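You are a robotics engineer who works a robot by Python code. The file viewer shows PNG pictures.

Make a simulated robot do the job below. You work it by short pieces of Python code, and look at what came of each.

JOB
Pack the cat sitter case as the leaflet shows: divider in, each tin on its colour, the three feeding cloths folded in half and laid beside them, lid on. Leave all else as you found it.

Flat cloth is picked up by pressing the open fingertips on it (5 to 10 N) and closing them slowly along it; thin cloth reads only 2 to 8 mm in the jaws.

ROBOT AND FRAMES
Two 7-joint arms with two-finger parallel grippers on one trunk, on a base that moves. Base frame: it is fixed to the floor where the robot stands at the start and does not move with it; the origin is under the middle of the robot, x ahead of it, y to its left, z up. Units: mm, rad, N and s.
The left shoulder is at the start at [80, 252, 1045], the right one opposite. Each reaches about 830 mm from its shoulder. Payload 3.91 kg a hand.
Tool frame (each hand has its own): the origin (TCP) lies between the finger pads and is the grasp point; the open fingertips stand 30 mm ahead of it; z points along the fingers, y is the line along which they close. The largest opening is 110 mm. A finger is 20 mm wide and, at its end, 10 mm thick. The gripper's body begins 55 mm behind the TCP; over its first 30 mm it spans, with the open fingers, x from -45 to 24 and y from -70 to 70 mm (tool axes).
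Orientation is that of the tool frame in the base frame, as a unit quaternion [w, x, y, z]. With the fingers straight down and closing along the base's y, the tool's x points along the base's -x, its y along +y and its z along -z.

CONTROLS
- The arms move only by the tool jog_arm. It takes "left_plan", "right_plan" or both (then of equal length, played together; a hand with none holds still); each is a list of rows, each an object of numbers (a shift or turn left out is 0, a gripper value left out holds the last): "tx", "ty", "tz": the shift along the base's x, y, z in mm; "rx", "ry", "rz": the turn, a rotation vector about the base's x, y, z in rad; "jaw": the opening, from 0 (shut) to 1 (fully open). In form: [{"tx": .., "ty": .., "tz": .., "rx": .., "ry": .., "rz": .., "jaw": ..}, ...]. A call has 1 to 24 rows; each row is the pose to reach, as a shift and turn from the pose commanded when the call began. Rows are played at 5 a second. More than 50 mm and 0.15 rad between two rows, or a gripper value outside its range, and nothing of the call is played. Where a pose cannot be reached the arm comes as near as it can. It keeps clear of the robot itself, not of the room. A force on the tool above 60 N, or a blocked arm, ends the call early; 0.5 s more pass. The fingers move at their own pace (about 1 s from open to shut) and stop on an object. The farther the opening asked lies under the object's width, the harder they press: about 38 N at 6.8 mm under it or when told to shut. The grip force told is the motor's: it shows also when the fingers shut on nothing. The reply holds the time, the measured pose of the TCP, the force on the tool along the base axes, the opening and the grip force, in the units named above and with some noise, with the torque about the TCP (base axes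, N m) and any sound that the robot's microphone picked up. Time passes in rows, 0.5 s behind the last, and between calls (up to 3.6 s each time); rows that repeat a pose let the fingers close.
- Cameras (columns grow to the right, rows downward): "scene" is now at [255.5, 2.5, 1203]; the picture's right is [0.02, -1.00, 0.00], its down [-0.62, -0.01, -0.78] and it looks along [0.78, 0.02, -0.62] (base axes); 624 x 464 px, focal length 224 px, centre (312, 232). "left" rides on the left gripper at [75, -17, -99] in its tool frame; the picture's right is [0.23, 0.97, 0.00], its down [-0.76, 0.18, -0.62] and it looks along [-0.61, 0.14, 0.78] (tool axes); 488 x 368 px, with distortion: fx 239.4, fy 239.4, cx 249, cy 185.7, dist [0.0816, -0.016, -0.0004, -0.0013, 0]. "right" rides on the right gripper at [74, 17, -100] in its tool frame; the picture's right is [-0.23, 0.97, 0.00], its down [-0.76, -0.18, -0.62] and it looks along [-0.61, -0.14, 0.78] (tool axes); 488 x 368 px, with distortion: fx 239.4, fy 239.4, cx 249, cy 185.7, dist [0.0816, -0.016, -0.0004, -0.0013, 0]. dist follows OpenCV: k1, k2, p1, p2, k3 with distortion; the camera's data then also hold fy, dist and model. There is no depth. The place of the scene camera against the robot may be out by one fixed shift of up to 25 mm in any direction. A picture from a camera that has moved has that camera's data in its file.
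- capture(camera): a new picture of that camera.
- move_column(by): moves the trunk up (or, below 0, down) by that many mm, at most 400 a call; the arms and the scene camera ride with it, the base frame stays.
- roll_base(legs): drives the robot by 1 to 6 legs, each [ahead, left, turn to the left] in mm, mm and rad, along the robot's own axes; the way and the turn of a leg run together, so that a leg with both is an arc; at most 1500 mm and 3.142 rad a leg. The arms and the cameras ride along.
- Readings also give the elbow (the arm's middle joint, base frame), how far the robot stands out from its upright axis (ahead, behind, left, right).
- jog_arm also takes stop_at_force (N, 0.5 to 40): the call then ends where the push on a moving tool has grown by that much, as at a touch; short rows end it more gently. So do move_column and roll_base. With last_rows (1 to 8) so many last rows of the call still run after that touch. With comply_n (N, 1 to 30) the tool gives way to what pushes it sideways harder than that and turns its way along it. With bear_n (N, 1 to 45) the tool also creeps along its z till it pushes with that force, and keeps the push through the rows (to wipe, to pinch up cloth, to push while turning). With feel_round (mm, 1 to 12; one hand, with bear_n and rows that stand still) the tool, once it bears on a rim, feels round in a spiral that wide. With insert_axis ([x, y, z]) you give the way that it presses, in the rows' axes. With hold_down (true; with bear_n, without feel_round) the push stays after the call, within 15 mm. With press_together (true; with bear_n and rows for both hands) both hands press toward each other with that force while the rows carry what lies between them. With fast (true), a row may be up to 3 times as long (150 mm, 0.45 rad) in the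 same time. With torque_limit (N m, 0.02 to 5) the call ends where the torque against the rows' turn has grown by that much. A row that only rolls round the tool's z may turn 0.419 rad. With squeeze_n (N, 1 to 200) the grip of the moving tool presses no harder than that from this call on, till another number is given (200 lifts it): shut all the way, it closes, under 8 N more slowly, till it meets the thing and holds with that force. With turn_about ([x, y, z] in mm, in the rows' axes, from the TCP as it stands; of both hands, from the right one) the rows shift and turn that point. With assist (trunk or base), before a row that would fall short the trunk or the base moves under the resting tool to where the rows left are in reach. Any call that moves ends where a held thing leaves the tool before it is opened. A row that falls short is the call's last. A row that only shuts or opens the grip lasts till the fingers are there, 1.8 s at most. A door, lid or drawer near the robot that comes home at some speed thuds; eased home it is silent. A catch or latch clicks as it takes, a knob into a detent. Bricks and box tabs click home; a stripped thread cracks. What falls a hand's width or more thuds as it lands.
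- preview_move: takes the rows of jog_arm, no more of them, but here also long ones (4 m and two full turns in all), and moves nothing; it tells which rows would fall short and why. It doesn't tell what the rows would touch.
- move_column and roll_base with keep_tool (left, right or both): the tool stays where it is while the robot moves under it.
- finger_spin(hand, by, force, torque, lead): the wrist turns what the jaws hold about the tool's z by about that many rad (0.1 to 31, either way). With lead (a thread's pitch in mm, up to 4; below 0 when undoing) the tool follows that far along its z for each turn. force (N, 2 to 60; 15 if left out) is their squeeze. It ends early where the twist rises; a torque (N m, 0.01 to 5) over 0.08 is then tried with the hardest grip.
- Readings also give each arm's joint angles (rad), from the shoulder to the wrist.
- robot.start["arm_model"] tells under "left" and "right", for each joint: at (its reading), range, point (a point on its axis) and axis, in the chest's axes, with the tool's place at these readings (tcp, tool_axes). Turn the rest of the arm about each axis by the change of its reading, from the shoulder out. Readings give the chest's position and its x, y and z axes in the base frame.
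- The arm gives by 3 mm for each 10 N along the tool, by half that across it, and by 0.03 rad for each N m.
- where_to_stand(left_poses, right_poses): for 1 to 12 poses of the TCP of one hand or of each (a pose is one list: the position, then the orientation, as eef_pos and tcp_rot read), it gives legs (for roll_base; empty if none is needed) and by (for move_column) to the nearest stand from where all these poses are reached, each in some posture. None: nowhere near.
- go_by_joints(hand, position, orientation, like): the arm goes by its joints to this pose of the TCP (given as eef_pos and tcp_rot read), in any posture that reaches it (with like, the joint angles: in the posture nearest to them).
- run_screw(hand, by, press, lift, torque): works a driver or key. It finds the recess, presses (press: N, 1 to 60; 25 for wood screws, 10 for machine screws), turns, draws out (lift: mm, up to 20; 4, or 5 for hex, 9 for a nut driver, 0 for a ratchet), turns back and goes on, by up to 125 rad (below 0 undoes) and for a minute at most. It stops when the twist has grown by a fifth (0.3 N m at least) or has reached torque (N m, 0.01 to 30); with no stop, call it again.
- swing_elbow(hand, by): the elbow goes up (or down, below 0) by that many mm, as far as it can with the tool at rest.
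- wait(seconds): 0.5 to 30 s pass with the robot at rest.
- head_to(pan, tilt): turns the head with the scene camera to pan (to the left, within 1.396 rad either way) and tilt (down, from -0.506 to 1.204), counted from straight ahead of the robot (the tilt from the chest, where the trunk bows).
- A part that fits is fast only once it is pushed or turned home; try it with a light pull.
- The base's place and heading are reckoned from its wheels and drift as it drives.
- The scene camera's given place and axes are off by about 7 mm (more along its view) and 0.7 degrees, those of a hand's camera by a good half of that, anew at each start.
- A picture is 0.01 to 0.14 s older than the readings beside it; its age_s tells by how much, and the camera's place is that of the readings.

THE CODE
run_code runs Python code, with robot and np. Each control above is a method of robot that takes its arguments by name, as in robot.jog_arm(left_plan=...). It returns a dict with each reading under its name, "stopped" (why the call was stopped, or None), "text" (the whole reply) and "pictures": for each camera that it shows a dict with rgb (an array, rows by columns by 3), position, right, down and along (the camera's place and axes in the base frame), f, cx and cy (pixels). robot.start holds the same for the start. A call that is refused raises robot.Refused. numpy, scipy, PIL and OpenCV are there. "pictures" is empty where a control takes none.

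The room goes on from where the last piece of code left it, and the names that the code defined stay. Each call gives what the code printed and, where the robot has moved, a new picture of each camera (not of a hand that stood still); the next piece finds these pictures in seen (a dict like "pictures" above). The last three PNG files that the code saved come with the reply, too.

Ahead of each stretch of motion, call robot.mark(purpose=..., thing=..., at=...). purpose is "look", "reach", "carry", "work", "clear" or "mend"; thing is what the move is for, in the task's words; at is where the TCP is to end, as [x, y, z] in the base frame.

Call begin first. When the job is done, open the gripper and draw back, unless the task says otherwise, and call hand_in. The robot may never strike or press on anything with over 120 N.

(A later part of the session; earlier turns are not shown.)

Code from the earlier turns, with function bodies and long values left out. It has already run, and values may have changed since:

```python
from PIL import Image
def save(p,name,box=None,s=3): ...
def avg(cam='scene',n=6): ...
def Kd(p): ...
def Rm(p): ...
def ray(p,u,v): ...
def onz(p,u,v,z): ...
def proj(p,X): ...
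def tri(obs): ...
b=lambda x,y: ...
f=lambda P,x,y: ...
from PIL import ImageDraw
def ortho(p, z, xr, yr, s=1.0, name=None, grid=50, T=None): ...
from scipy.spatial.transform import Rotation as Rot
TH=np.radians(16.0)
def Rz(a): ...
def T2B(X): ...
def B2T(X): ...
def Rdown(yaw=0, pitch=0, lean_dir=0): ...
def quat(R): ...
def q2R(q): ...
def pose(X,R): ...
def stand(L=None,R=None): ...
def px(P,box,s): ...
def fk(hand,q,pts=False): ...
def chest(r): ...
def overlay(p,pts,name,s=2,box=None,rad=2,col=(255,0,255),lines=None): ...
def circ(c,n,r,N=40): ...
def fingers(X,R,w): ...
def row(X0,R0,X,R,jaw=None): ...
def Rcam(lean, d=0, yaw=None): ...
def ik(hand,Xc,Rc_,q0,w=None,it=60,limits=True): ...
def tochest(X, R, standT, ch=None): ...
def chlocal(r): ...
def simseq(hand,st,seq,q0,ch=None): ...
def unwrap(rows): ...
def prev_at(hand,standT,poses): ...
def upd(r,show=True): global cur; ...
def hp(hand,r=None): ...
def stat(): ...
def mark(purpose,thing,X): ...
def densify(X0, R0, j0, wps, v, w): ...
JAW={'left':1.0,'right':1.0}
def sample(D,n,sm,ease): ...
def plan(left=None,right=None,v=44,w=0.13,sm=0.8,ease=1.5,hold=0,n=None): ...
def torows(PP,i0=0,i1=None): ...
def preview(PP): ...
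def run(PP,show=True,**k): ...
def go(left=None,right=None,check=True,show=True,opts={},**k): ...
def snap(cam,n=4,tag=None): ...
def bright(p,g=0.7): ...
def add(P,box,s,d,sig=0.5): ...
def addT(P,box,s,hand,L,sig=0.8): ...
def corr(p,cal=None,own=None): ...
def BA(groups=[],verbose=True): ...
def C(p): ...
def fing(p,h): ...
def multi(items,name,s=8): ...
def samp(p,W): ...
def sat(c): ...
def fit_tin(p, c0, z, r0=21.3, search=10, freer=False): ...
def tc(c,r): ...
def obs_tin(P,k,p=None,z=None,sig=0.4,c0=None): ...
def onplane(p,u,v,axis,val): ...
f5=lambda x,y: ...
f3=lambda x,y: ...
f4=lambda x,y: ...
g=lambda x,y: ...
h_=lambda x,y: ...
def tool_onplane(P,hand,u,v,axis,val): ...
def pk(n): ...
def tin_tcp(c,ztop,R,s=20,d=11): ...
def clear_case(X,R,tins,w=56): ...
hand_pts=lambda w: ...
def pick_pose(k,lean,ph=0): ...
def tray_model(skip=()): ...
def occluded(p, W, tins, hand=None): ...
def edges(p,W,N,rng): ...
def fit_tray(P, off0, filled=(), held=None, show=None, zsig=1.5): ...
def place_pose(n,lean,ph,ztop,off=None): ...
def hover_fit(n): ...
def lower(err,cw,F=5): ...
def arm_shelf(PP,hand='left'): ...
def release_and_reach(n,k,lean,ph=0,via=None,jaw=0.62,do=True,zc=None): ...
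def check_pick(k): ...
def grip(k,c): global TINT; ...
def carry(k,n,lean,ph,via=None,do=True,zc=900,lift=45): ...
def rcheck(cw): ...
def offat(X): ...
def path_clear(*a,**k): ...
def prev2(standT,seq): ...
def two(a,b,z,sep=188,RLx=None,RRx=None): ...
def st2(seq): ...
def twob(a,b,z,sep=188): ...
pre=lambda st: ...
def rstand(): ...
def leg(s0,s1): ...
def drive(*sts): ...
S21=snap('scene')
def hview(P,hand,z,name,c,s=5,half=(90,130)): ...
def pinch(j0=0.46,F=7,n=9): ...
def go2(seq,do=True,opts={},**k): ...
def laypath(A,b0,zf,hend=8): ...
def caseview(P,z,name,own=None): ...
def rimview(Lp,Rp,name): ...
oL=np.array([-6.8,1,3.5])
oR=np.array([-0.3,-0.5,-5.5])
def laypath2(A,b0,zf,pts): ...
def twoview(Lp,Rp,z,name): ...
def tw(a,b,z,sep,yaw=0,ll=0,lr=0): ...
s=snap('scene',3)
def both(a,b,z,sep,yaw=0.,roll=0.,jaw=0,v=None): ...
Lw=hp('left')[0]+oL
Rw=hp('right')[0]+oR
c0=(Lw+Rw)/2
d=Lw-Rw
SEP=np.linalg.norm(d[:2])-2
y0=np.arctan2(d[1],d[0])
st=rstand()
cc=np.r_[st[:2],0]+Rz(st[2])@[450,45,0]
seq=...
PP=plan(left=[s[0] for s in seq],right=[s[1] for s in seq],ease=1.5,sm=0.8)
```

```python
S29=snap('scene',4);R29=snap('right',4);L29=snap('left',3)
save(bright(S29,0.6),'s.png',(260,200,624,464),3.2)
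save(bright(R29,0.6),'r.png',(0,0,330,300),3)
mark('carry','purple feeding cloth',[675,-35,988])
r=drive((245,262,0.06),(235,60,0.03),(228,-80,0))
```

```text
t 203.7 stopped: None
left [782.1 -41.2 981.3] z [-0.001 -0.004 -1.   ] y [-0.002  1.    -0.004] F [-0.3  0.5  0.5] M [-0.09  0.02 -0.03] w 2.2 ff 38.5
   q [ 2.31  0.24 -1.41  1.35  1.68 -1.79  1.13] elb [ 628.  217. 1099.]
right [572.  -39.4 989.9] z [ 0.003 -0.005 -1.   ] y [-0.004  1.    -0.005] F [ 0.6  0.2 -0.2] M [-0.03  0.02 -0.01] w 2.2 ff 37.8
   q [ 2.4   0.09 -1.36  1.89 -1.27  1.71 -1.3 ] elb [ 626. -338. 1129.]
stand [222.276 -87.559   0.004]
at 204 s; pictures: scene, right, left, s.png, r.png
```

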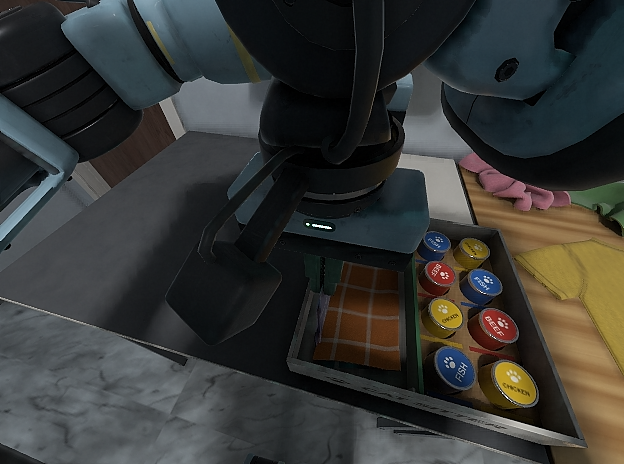

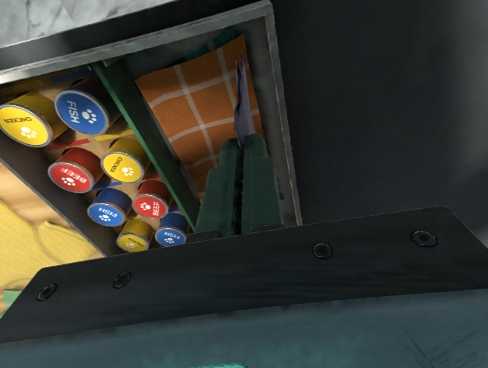

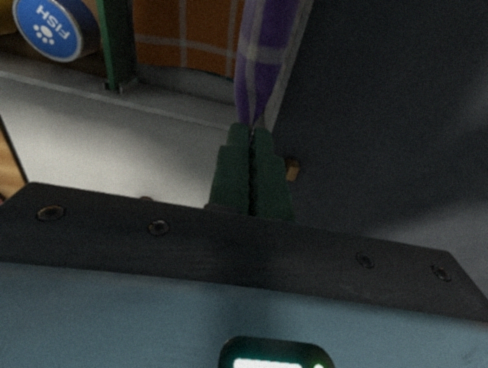

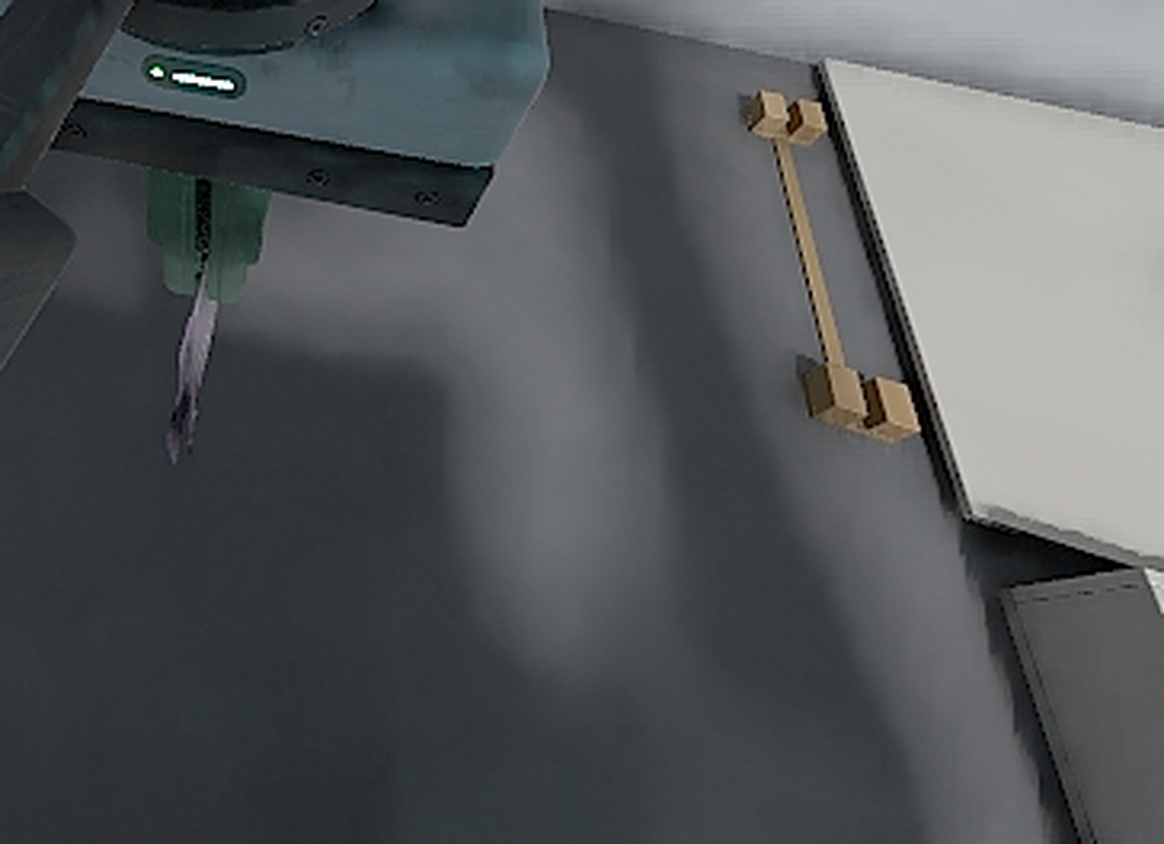

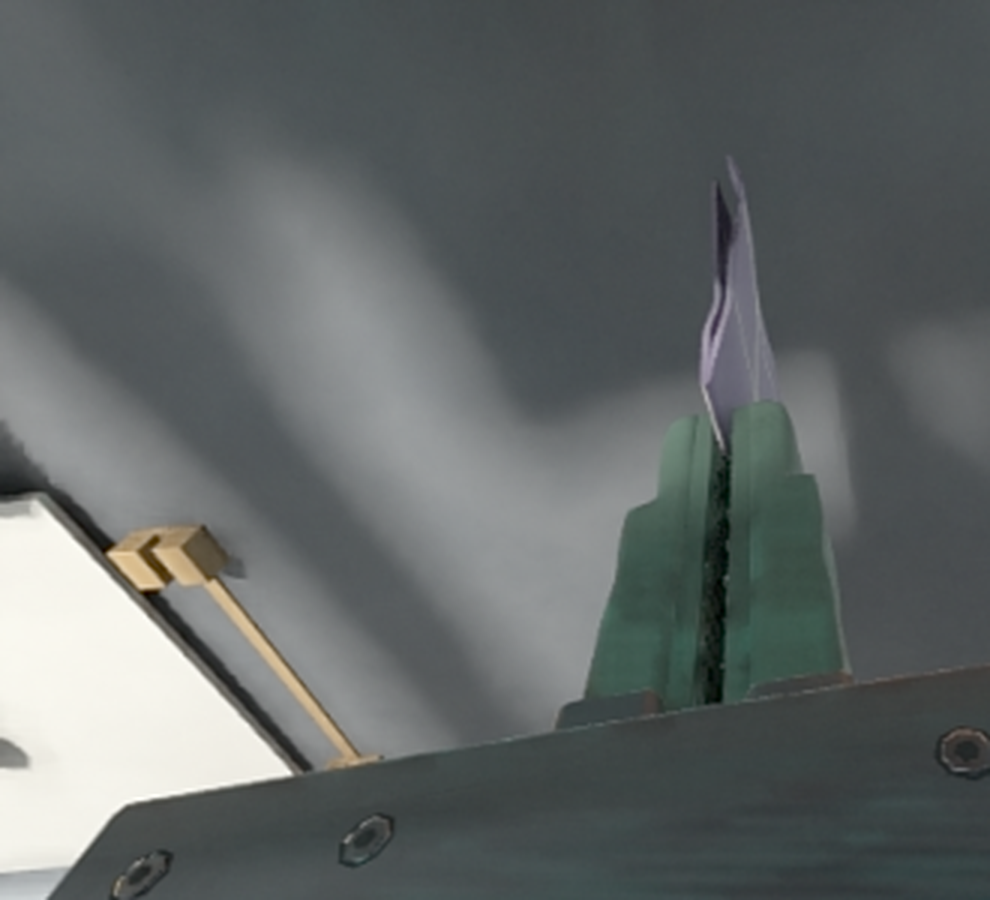

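```python
L30=snap('left',5);R30=snap('right',5);S30=snap('scene',4)
rimview(L30,R30,'v.png')
save(bright(S30,0.6),'s.png',(270,230,470,420),5)
```

```text
at 206 s; pictures: v.png, s.png
```

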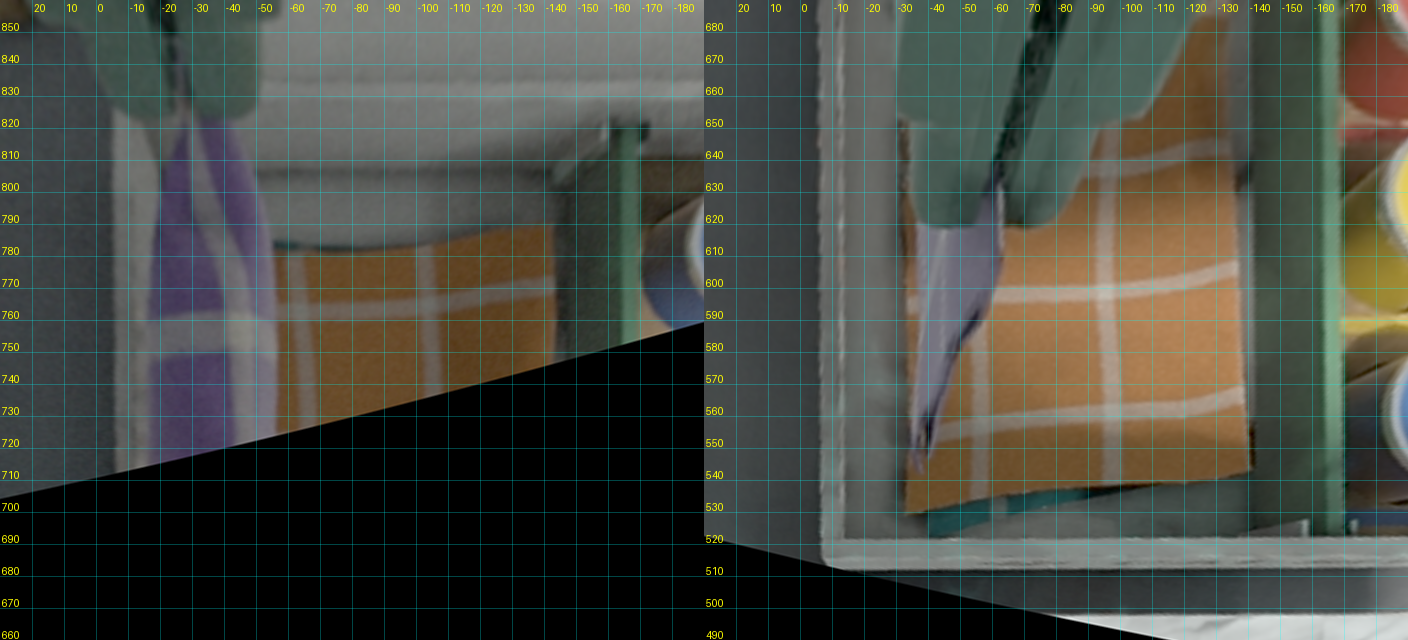

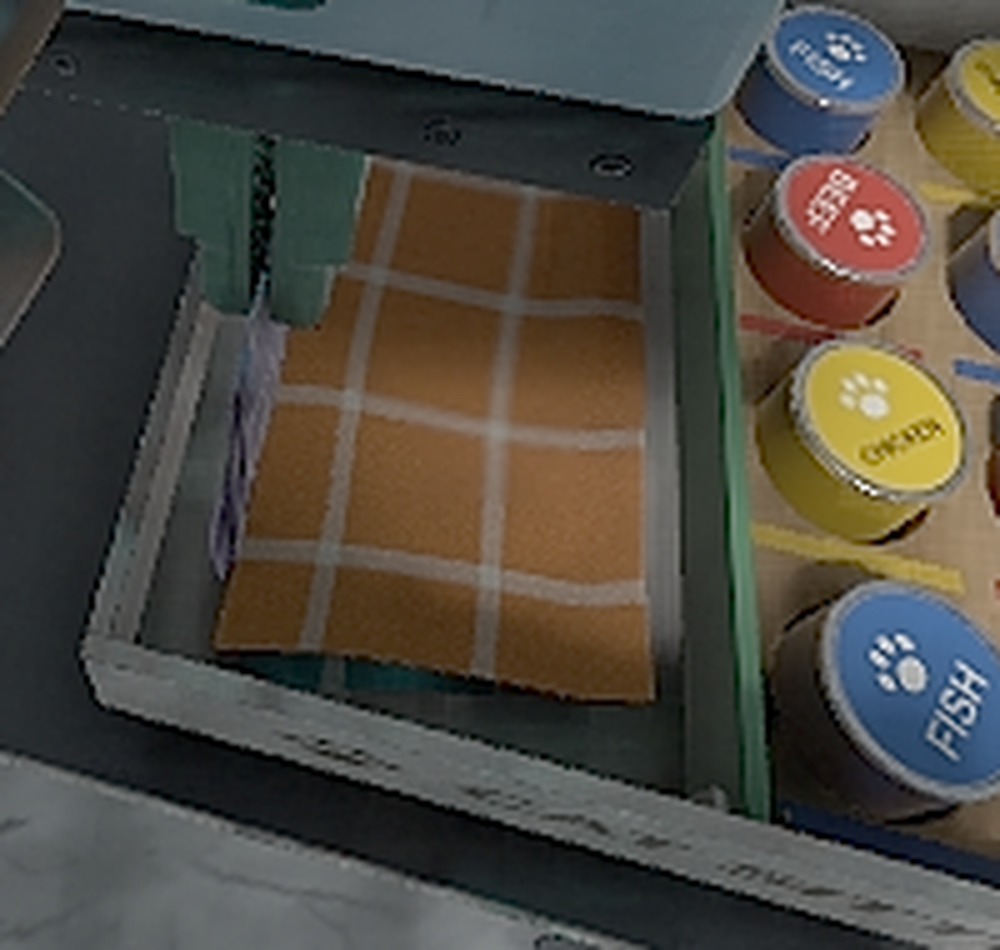

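```python
oL=np.array([-4.5,0,3.5]);oR=np.array([2.5,1,-5.5])
Lw=hp('left')[0]+oL;Rw=hp('right')[0]+oR;print(Lw,Rw,np.linalg.norm(Lw-Rw))
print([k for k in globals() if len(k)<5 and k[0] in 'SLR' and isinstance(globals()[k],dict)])
ims=[ortho(bright(corr(globals()[k]),0.55),779,(500,1180),(0,640),1.1,None,T=T2B,grid=50) for k in ('S25','S28')]
o=Image.new('RGB',(ims[0].width*2,ims[0].height));o.paste(ims[0],(0,0));o.paste(ims[1],(ims[0].width,0));o.save('v.png')
```

```text
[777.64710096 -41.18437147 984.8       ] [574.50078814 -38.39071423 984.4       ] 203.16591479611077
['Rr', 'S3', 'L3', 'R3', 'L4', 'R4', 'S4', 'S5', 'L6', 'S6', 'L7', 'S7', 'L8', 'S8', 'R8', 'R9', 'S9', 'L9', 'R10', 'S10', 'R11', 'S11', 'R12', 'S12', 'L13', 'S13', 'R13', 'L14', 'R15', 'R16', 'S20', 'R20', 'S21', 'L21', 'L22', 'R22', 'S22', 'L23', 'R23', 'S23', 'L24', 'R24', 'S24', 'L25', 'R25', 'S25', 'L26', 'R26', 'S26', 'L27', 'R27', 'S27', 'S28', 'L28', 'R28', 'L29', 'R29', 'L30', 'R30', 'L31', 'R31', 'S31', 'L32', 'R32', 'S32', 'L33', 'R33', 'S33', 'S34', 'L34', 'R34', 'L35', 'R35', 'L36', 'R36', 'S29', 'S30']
at 206 s; pictures: v.png
```

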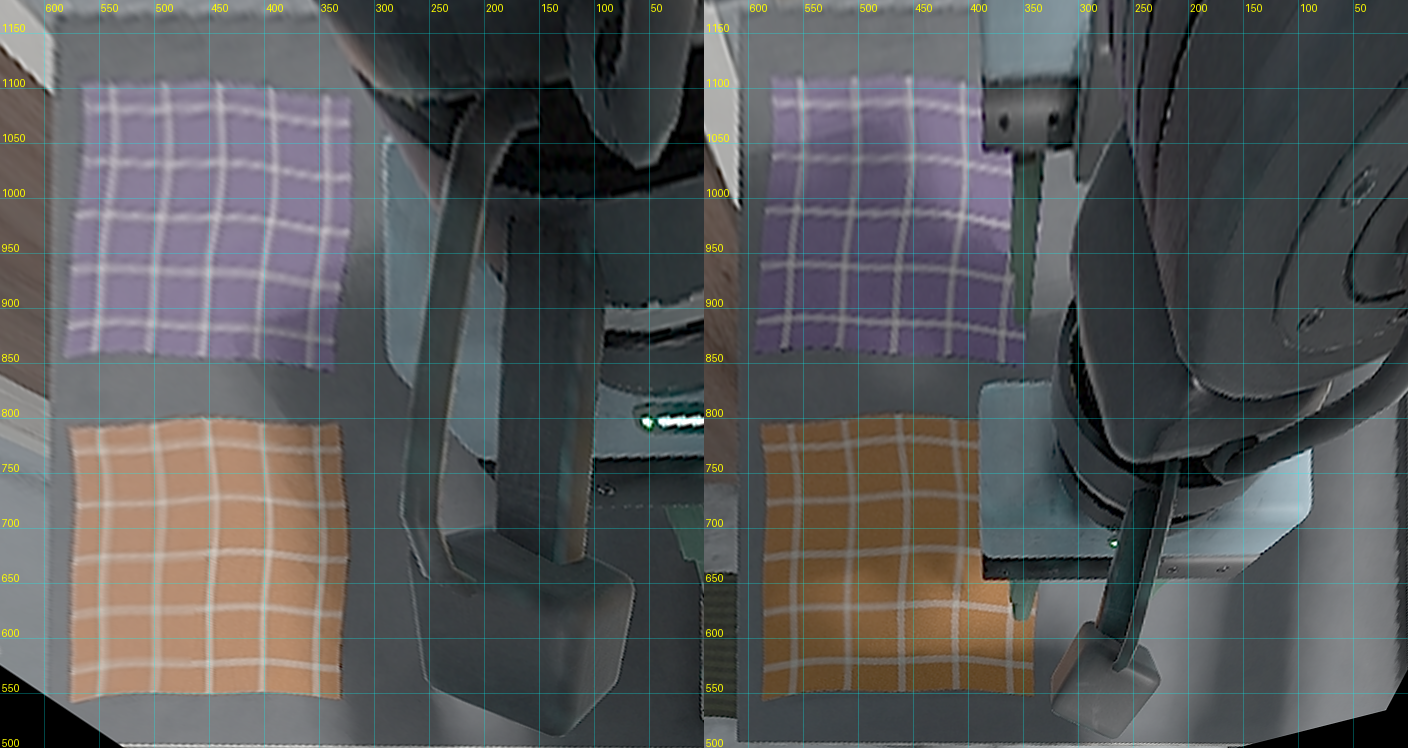

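```python
SEP=203.
pts=[(-6,126,20),(0,108,12),(-11,101,12),(-32,94,12),(-58,78,12),(-84,57,12),(-101,41,11),(-108,34,9)]
mark('carry','purple feeding cloth',[675,-133,848])
r=go2(laypath2(675,-25,784.5,pts),ease=1.5,sm=0.6)
```

```text
sep 203.0..203.1 n=17 every row is in reach
t 210.2 stopped: None
left [ 780.4 -132.4  844.8] z [ 0.001 -0.004 -1.   ] y [ 0.004  1.    -0.004] F [-2.   0.5  0.5] M [-0.07  0.02 -0.03] w 2.2 ff 38.2
   q [ 2.11  0.01 -1.52  1.2   1.51 -1.6   1.18] elb [ 636.  141. 1027.]
right [ 571.5 -133.5  853.9] z [ 0.001  0.004 -1.   ] y [0.002 1.    0.004] F [ 1.8  0.4 -0.1] M [-0.01 -0.04 -0.01] w 2.2 ff 37.9
   q [ 2.18  0.4  -1.58  2.23 -1.56  1.55 -1.31] elb [ 622. -438. 1049.]
left joints allow a turn about the tool's z of: [4.189, -1.745]
right joints allow a turn about the tool's z of: [4.189, -1.571]
at 210 s; pictures: scene, right, left
```

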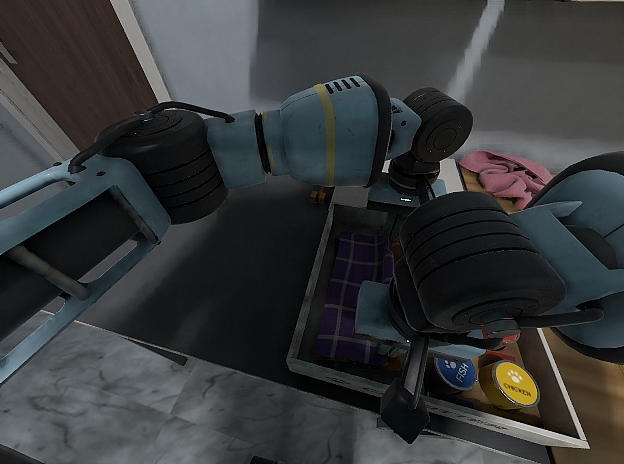

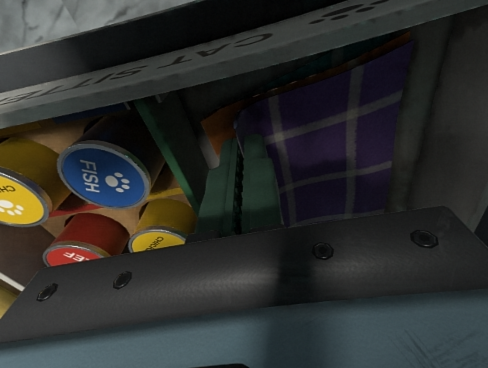

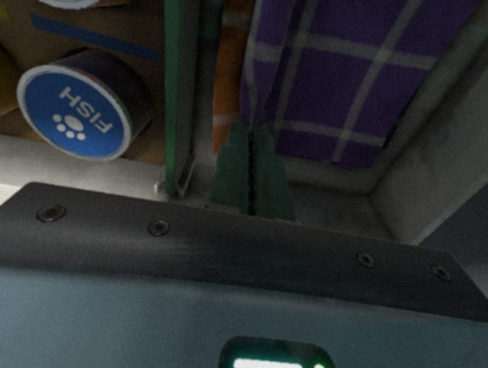

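```python
L40=snap('left',5);R40=snap('right',5);S40=snap('scene',4)
twoview(L40,R40,800,'v.png')
save(bright(S40,0.55),'s.png',(280,190,440,400),5)
```

```text
at 210 s; pictures: v.png, s.png
```

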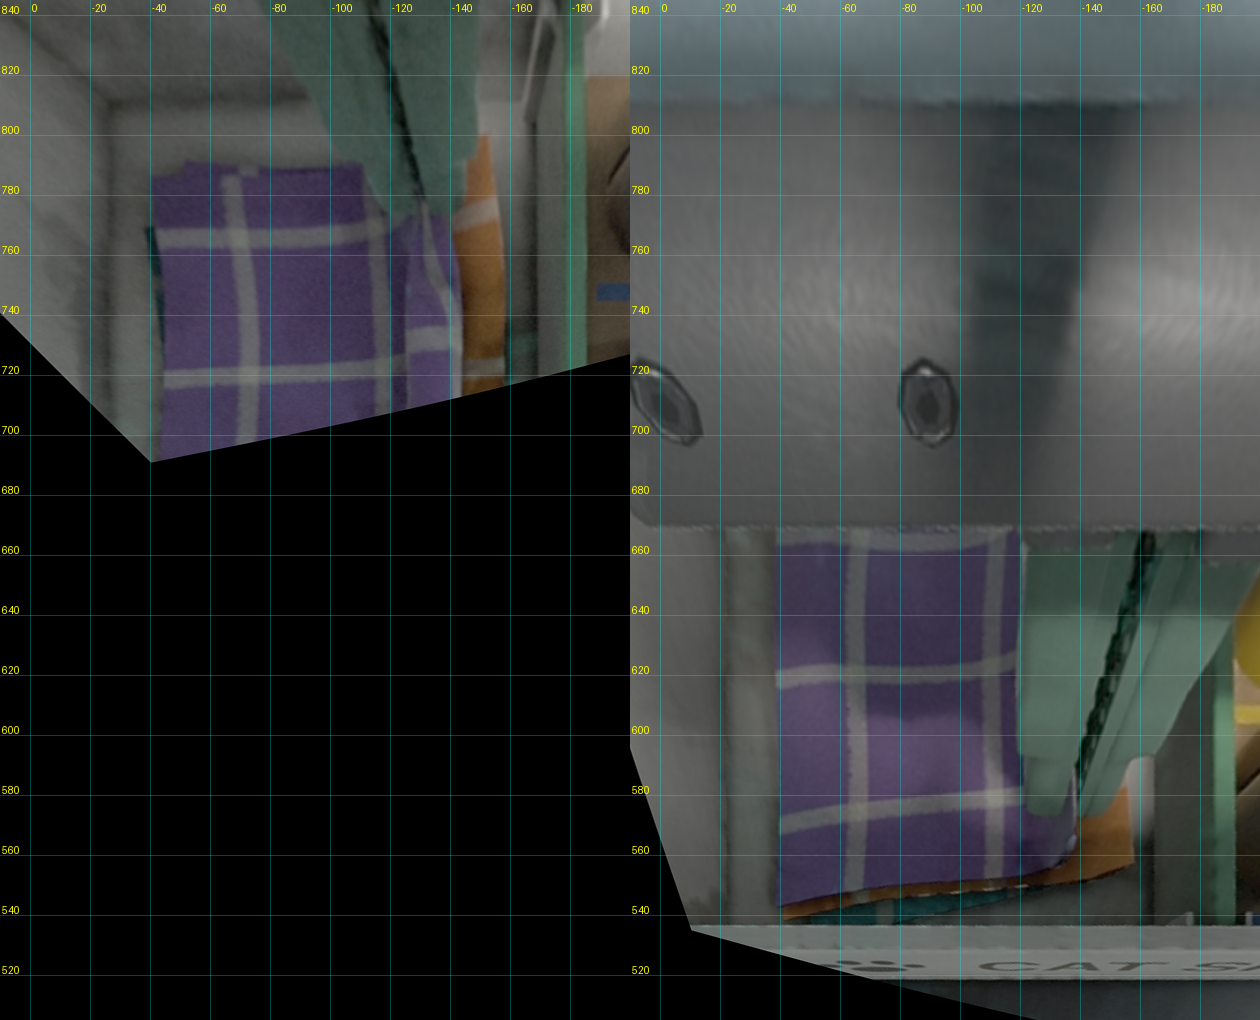

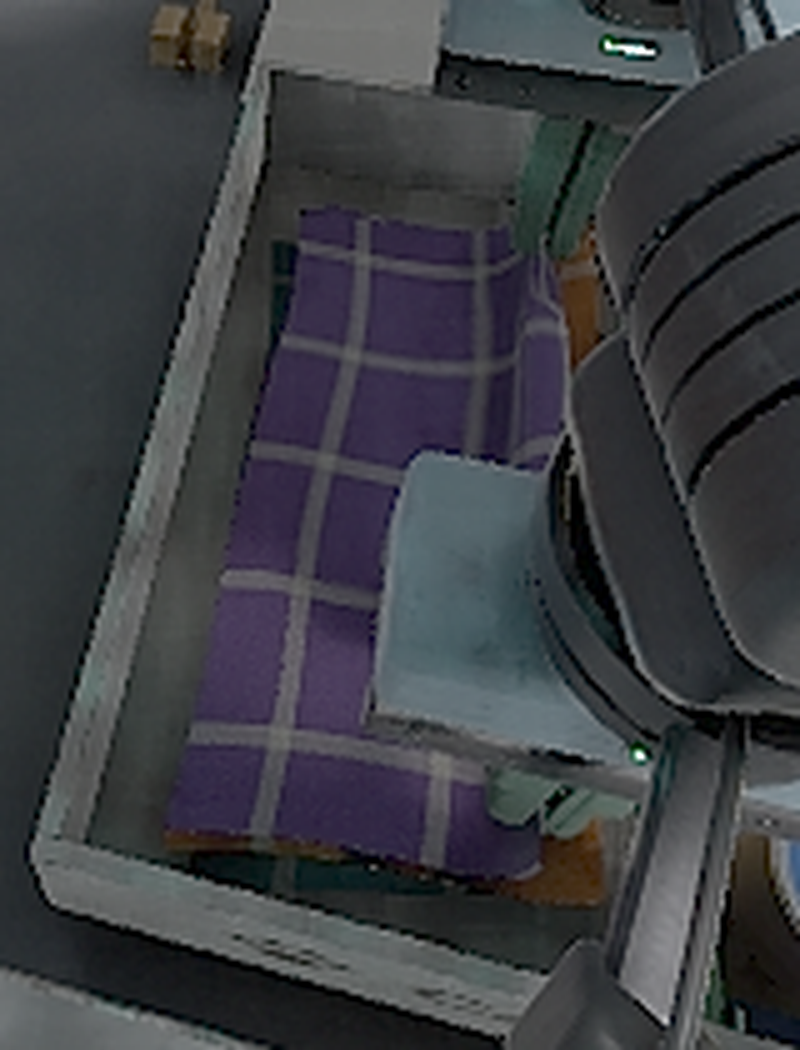

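```python
names=[k for k in globals() if len(k)<5 and k[0] in 'SLR' and isinstance(globals()[k],dict) and 'rgb' in globals()[k]]
K=T2B(np.array([1002,-165,815.]))
good=[]
for k in names:
    p=corr(globals()[k]);uv=proj(p,K[None])[0];H,W=np.asarray(p['rgb']).shape[:2]
    dd=(K-np.array(p['position']))@np.array(p['along'])
    if dd>0 and 10<uv[0]<W-10 and 10<uv[1]<H-10: good.append((k,uv,dd))
tiles=[]
for k,uv,dd in good:
    p=corr(globals()[k]);s=240/dd;h=max(12,int(55*s))
    im=Image.fromarray(np.clip(np.asarray(p['rgb']),0,255).astype(np.uint8)).crop((int(uv[0])-h,int(uv[1])-h,int(uv[0])+h,int(uv[1])+h)).resize((200,200),Image.BICUBIC)
    ImageDraw.Draw(im).text((2,2),k+' %d'%dd,fill=(255,255,0));tiles.append(im)
n=7;o=Image.new('RGB',(200*n,200*int(np.ceil(len(tiles)/n))))
for i,t in enumerate(tiles): o.paste(t,(200*(i%n),200*(i//n)))
o.save('v.png');print(len(tiles))
```

```text
37
at 210 s; pictures: v.png
```

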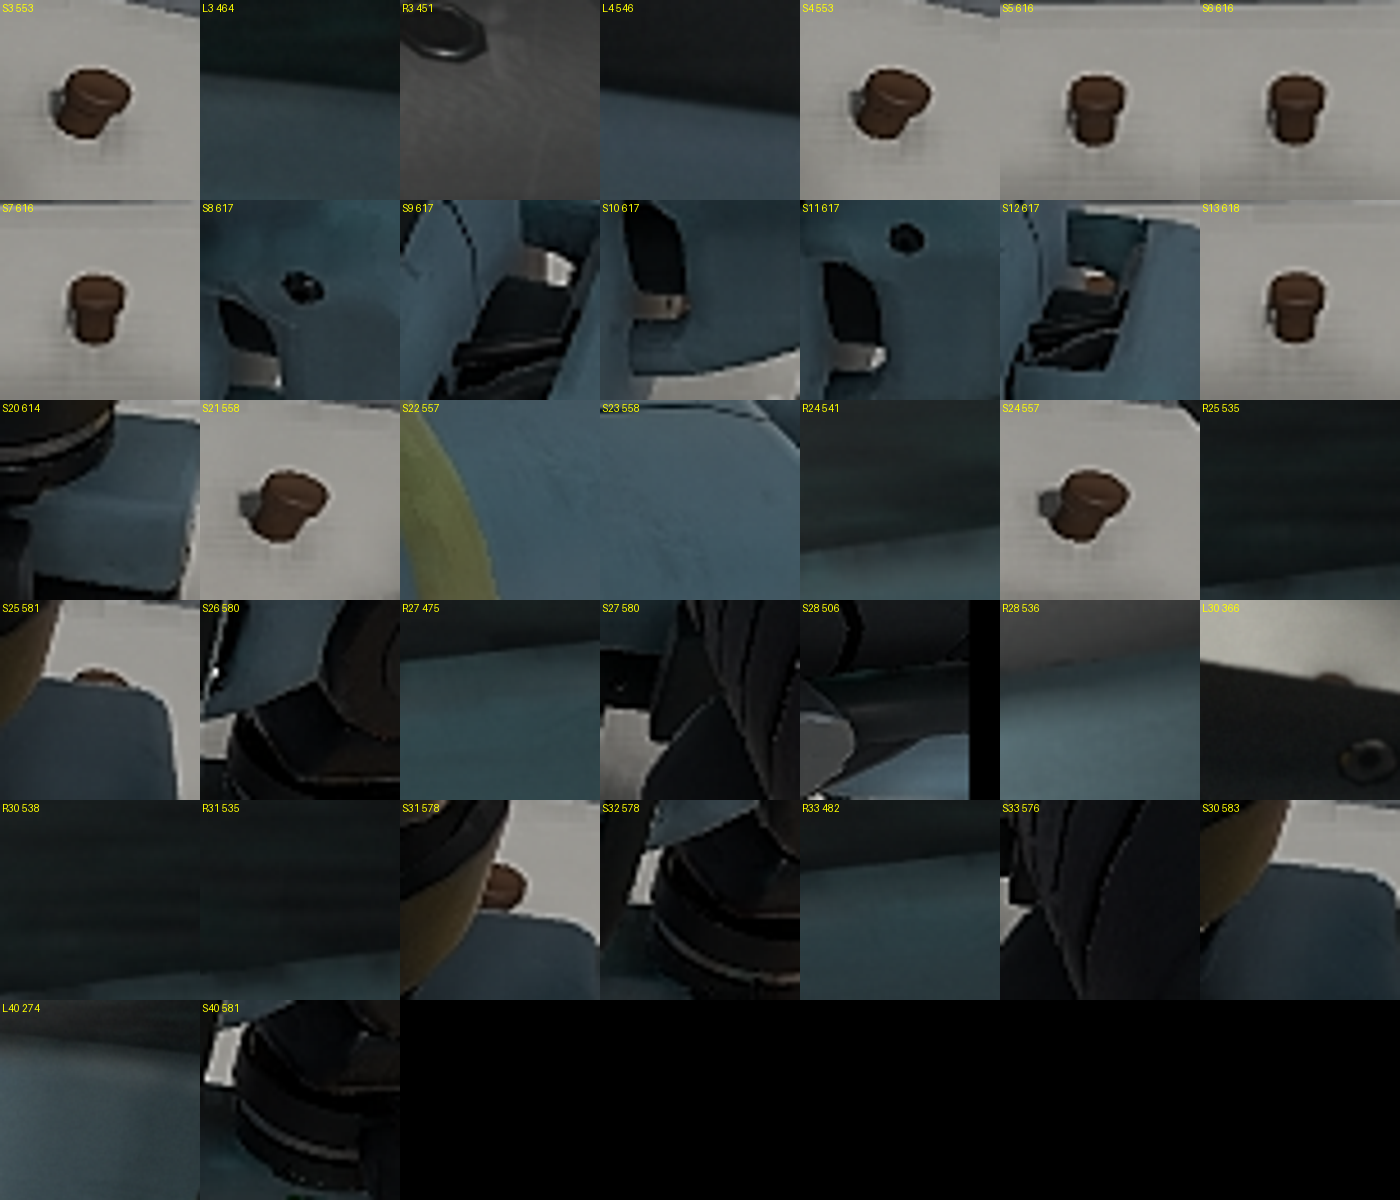

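```python
ims=[ortho(bright(corr(globals()[k]),0.8),790,(800,1200),(-380,40),1.65,None,T=T2B,grid=20) for k in ('S4','S7','S21','S13')]
w,h=ims[0].size
o=Image.new('RGB',(w*2,h*2))
for i,im in enumerate(ims): o.paste(im,(w*(i%2),h*(i//2)))
o.save('v.png')
for k in ('S4','S7','S21','S13','S24'): print(k,B2T(np.array(corr(globals()[k])['position'])).round(1))
save(bright(S21,0.8),'s.png',(300,130,520,270),6)
```

```text
S4 [ 456.9  -37.6 1170.8]
S7 [ 465.   -91.  1163.5]
S21 [ 473.4   96.4 1162.6]
S13 [ 464.4  -90.8 1166.1]
S24 [ 473.5   96.3 1162.1]
at 210 s; pictures: v.png, s.png
```

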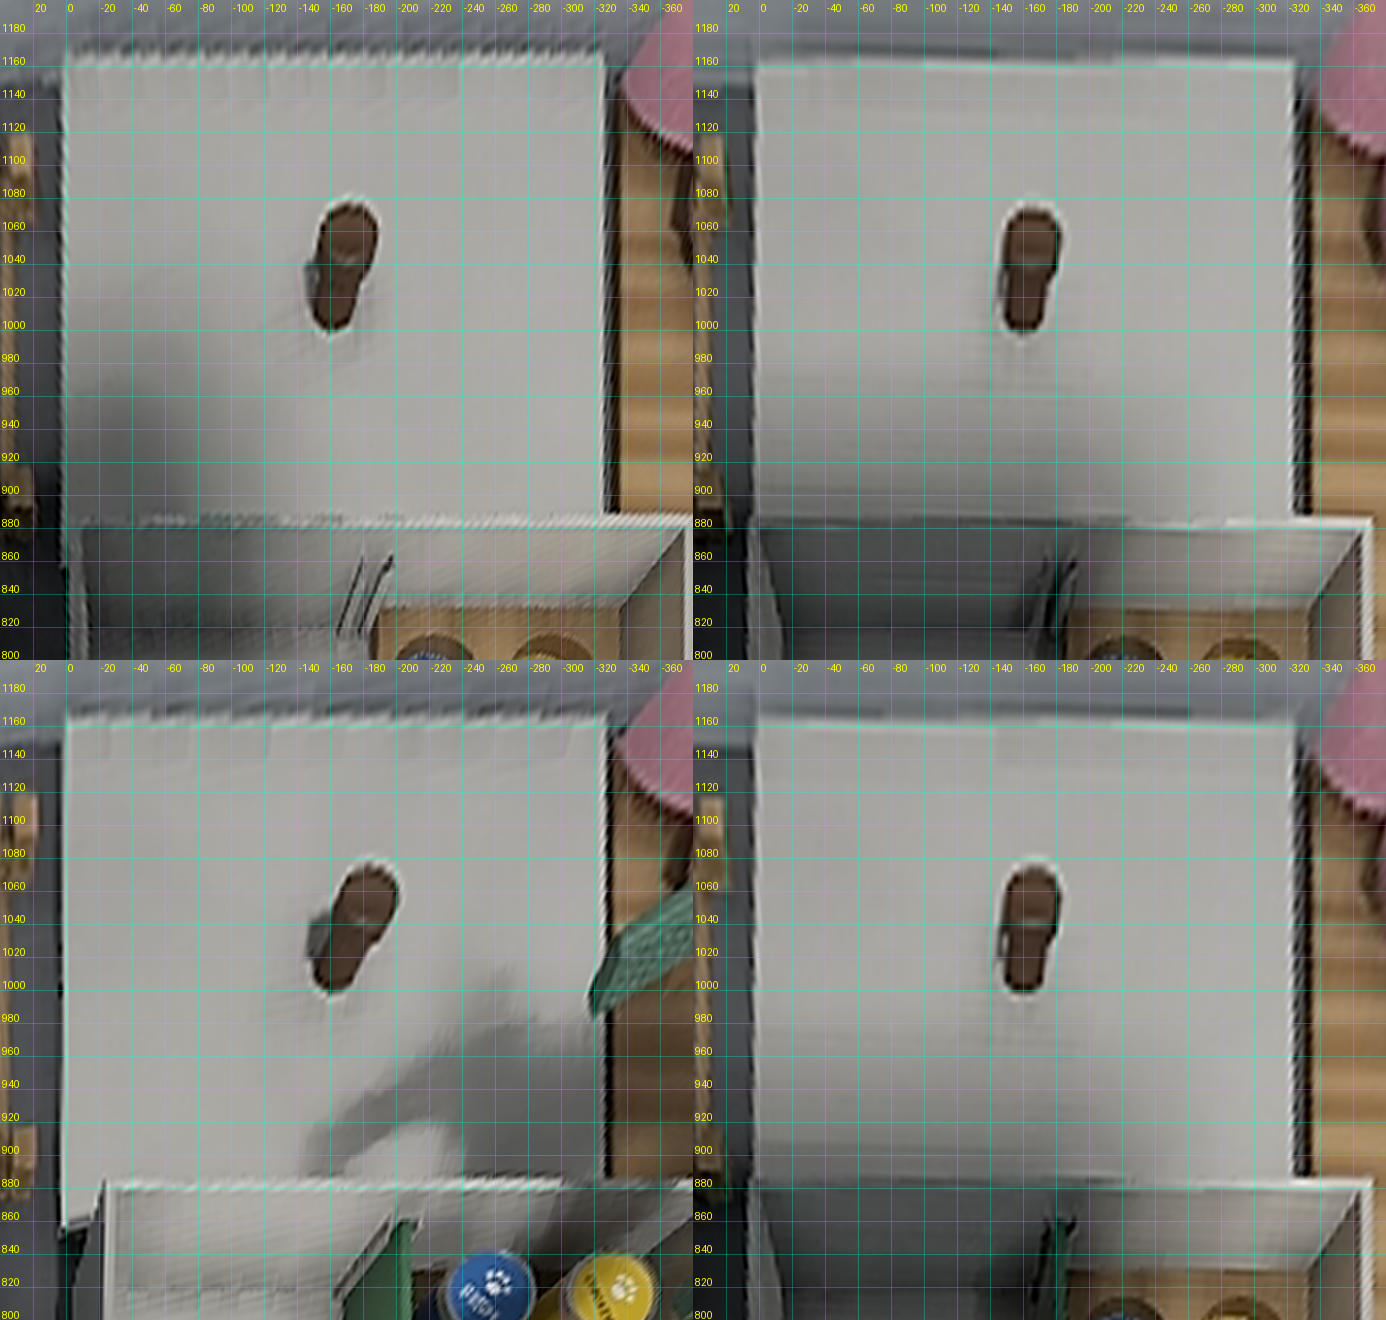

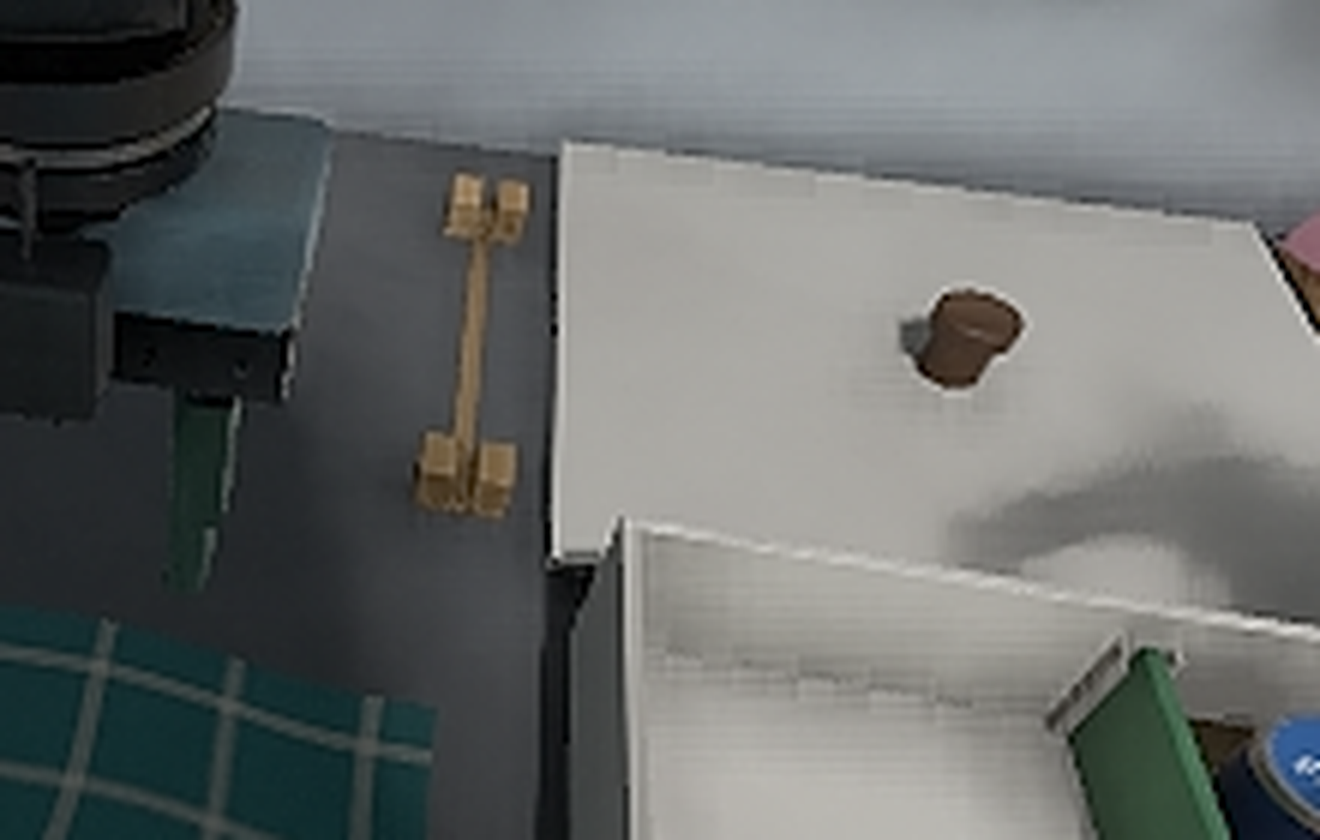

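```python
b,z=-133,848.5
seq=[both(675,b,z,SEP,0,jaw=0.2,v=1),both(675,b-1,z+2,SEP,0,jaw=0.2,v=1.5),both(675,b-9,z+24,SEP,0,jaw=0.2,v=10),both(675,b-11,z+42,SEP,0,jaw=0.25,v=20)]
seq.append(((np.array([750,-50,930.]),Rdown(0),0.3,30),(np.array([590,-150,935.]),Rdown(-0.2),0.45,14)))
PP=plan(left=[s[0] for s in seq],right=[s[1] for s in seq],ease=1,sm=0.4)
t=preview(PP);print(t)
for l,r_ in zip(PP['left'],PP['right']): print(l[0].round(0),round(l[2],2),r_[0].round(0),round(r_[2],2))
```

```text
n=11 every row is in reach
[ 781. -133.  845.] 0.14 [ 571. -134.  854.] 0.15
[ 781. -133.  846.] 0.2 [ 571. -134.  855.] 0.2
[ 781. -134.  848.] 0.2 [ 571. -135.  857.] 0.2
[ 781. -137.  856.] 0.2 [ 571. -138.  864.] 0.2
[ 781. -140.  864.] 0.2 [ 571. -141.  872.] 0.2
[ 781. -143.  877.] 0.22 [ 571. -143.  882.] 0.21
[ 778. -134.  891.] 0.26 [ 572. -145.  897.] 0.26
[ 770. -111.  902.] 0.27 [ 577. -146.  908.] 0.31
[762. -88. 913.] 0.28 [ 582. -148.  918.] 0.36
[755. -64. 923.] 0.29 [ 587. -149.  929.] 0.42
[750. -50. 930.] 0.3 [ 590. -150.  935.] 0.45
at 210 s; pictures: scene
```

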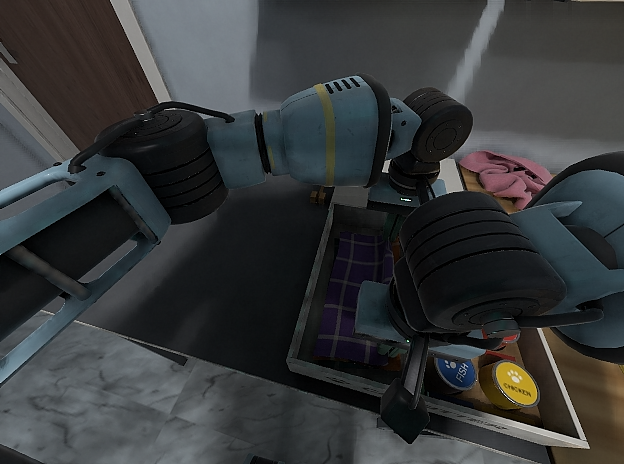

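```python
mark('clear','purple feeding cloth',[590,-150,935])
r=run(PP)
L41=snap('left',5);R41=snap('right',5);S41=snap('scene',4)
twoview(L41,R41,803,'v.png')
```

```text
t 213.0 stopped: None
left [749.8 -50.1 929.8] z [ 0.001  0.008 -1.   ] y [-0.008  1.     0.008] F [-0.2  0.5  0.5] M [-0.06 -0.03  0.  ] w 34.2 ff 0.1
   q [ 2.22  0.27 -1.44  1.53  1.63 -1.73  1.27] elb [ 629.  228. 1071.]
right [ 589.4 -150.4  934.8] z [-0.002 -0.001 -1.   ] y [ 0.2    0.98  -0.002] F [0.2 0.4 0. ] M [-0.05  0.04  0.  ] w 49.3 ff 0.0
   q [ 2.32  0.46 -1.47  2.17 -1.35  1.63 -1.21] elb [ 611. -457. 1100.]
left joints allow a turn about the tool's z of: [4.189, -1.745]
right joints allow a turn about the tool's z of: [4.363, -1.745]
at 213 s; pictures: scene, right, left, v.png
```

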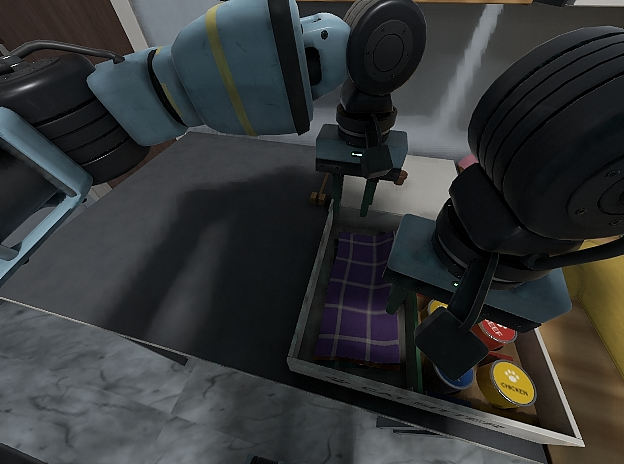

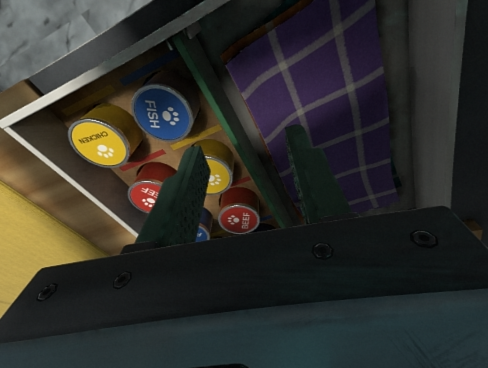

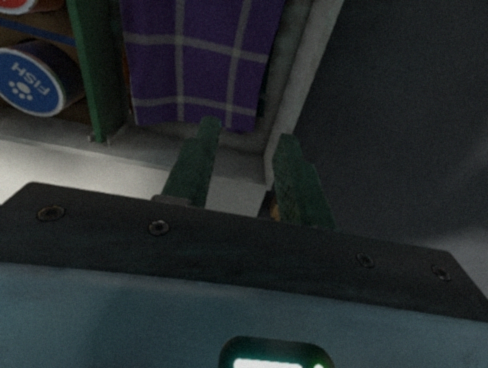

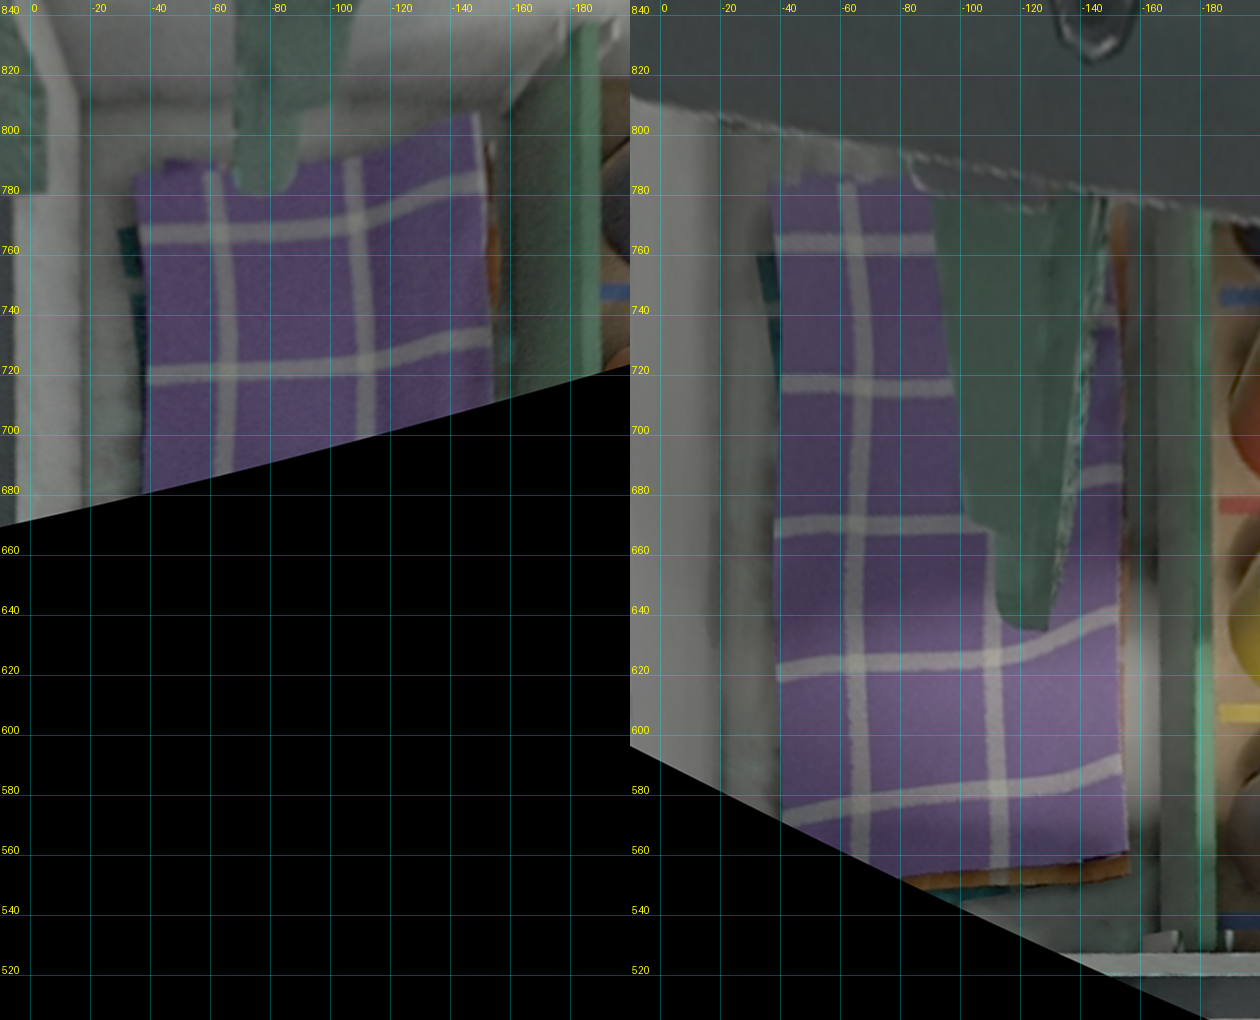

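```python
KN=np.array([1013,-162,813.])
def lidposes(L,d):
    R=Rcam(L,d);zd=(Rz(-TH)@R)[:,2];G=KN-12*zd-oR
    return R,zd,G
for L,d in [(0.72,0),(0.72,0.25),(0.72,0.45),(0.62,0.25)]:
    R,zd,G=lidposes(L,d)
    pre=G-zd*45+[0,0,30]
    wp=[(np.array([700,-190,945.]),Rdown(-1.3,0.1,d),0.55),(np.array([850,-195,925.]),Rdown(-2.5+d,0.45,d),0.55),(pre,R,0.55),(G,R,0.55),(G+[-8,0,80],R,0.),(G+[-339,-7,80],R,0),(G+[-339,-7,55],R,0)]
    PP=plan(right=wp)
    print(L,d,G.round(1),arm_shelf(PP,'right'),prev_at('right',rstand(),[(w[0],w[1]) for w in wp]))
```

```text
0.72 0 [1002.6 -163.   827.5] 57.2 every row is in reach
0.72 0.25 [1002.8 -165.   827.5] 57.2 every row is in reach
0.72 0.45 [1003.4 -166.4  827.5] 56.3 every row is in reach
0.62 0.25 [1003.7 -164.7  828.3] 42.9 every row is in reach
at 213 s; pictures: scene
```

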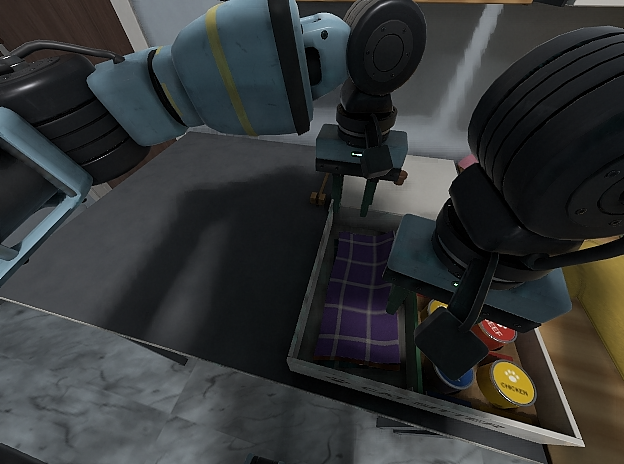

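```python
LL,DD=0.68,0.35
RL,zd,G=lidposes(LL,DD);pre=G-zd*40+[0,0,25];print(G,pre)
wr=[(np.array([690,-195,942.]),Rdown(-1.05,0.1,DD),0.6),(np.array([840,-200,925.]),Rdown(-2.0,0.42,DD),0.6),(pre,RL,0.6)]
wl=[(np.array([705,45,940.]),Rdown(0),0.4,30),(np.array([630,72,944.]),Rdown(0),0.45,25),(np.array([555,72,945.]),Rdown(0),0.45,20)]
PR=plan(right=wr,w=0.135,sm=1.5);PL=plan(left=wl,sm=1.2)
n=len(PR['right']);PP={'right':PR['right'],'left':PL['left']+[PL['left'][-1]]*(n-len(PL['left']))}
print(preview(PP),arm_shelf(PP,'right'))
def hpts(X,R):
    Rt=Rz(-TH)@R
    return [(X+Rt@p,r) for p,r in [([0,0,0],35),([-10,45,-75],45),([-10,-45,-75],45),([82,0,-105],40),([0,0,-160],50),([0,0,-250],65)]]
print([round(min(np.linalg.norm(p-q)-r1-r2 for p,r1 in hpts(l[0],l[1]) for q,r2 in hpts(r_[0],r_[1]))) for l,r_ in zip(PP['left'],PP['right'])])
```

```text
[1003.41194789 -165.58734099  827.83087263] [ 979.78510754 -174.21181096  883.93378138]
n=22 every row is in reach 67.2
[5, 28, 37, 52, 73, 71, 66, 72, 87, 111, 141, 167, 188, 209, 219, 229, 241, 250, 254, 258, 262, 264]
at 213 s; pictures: scene
```

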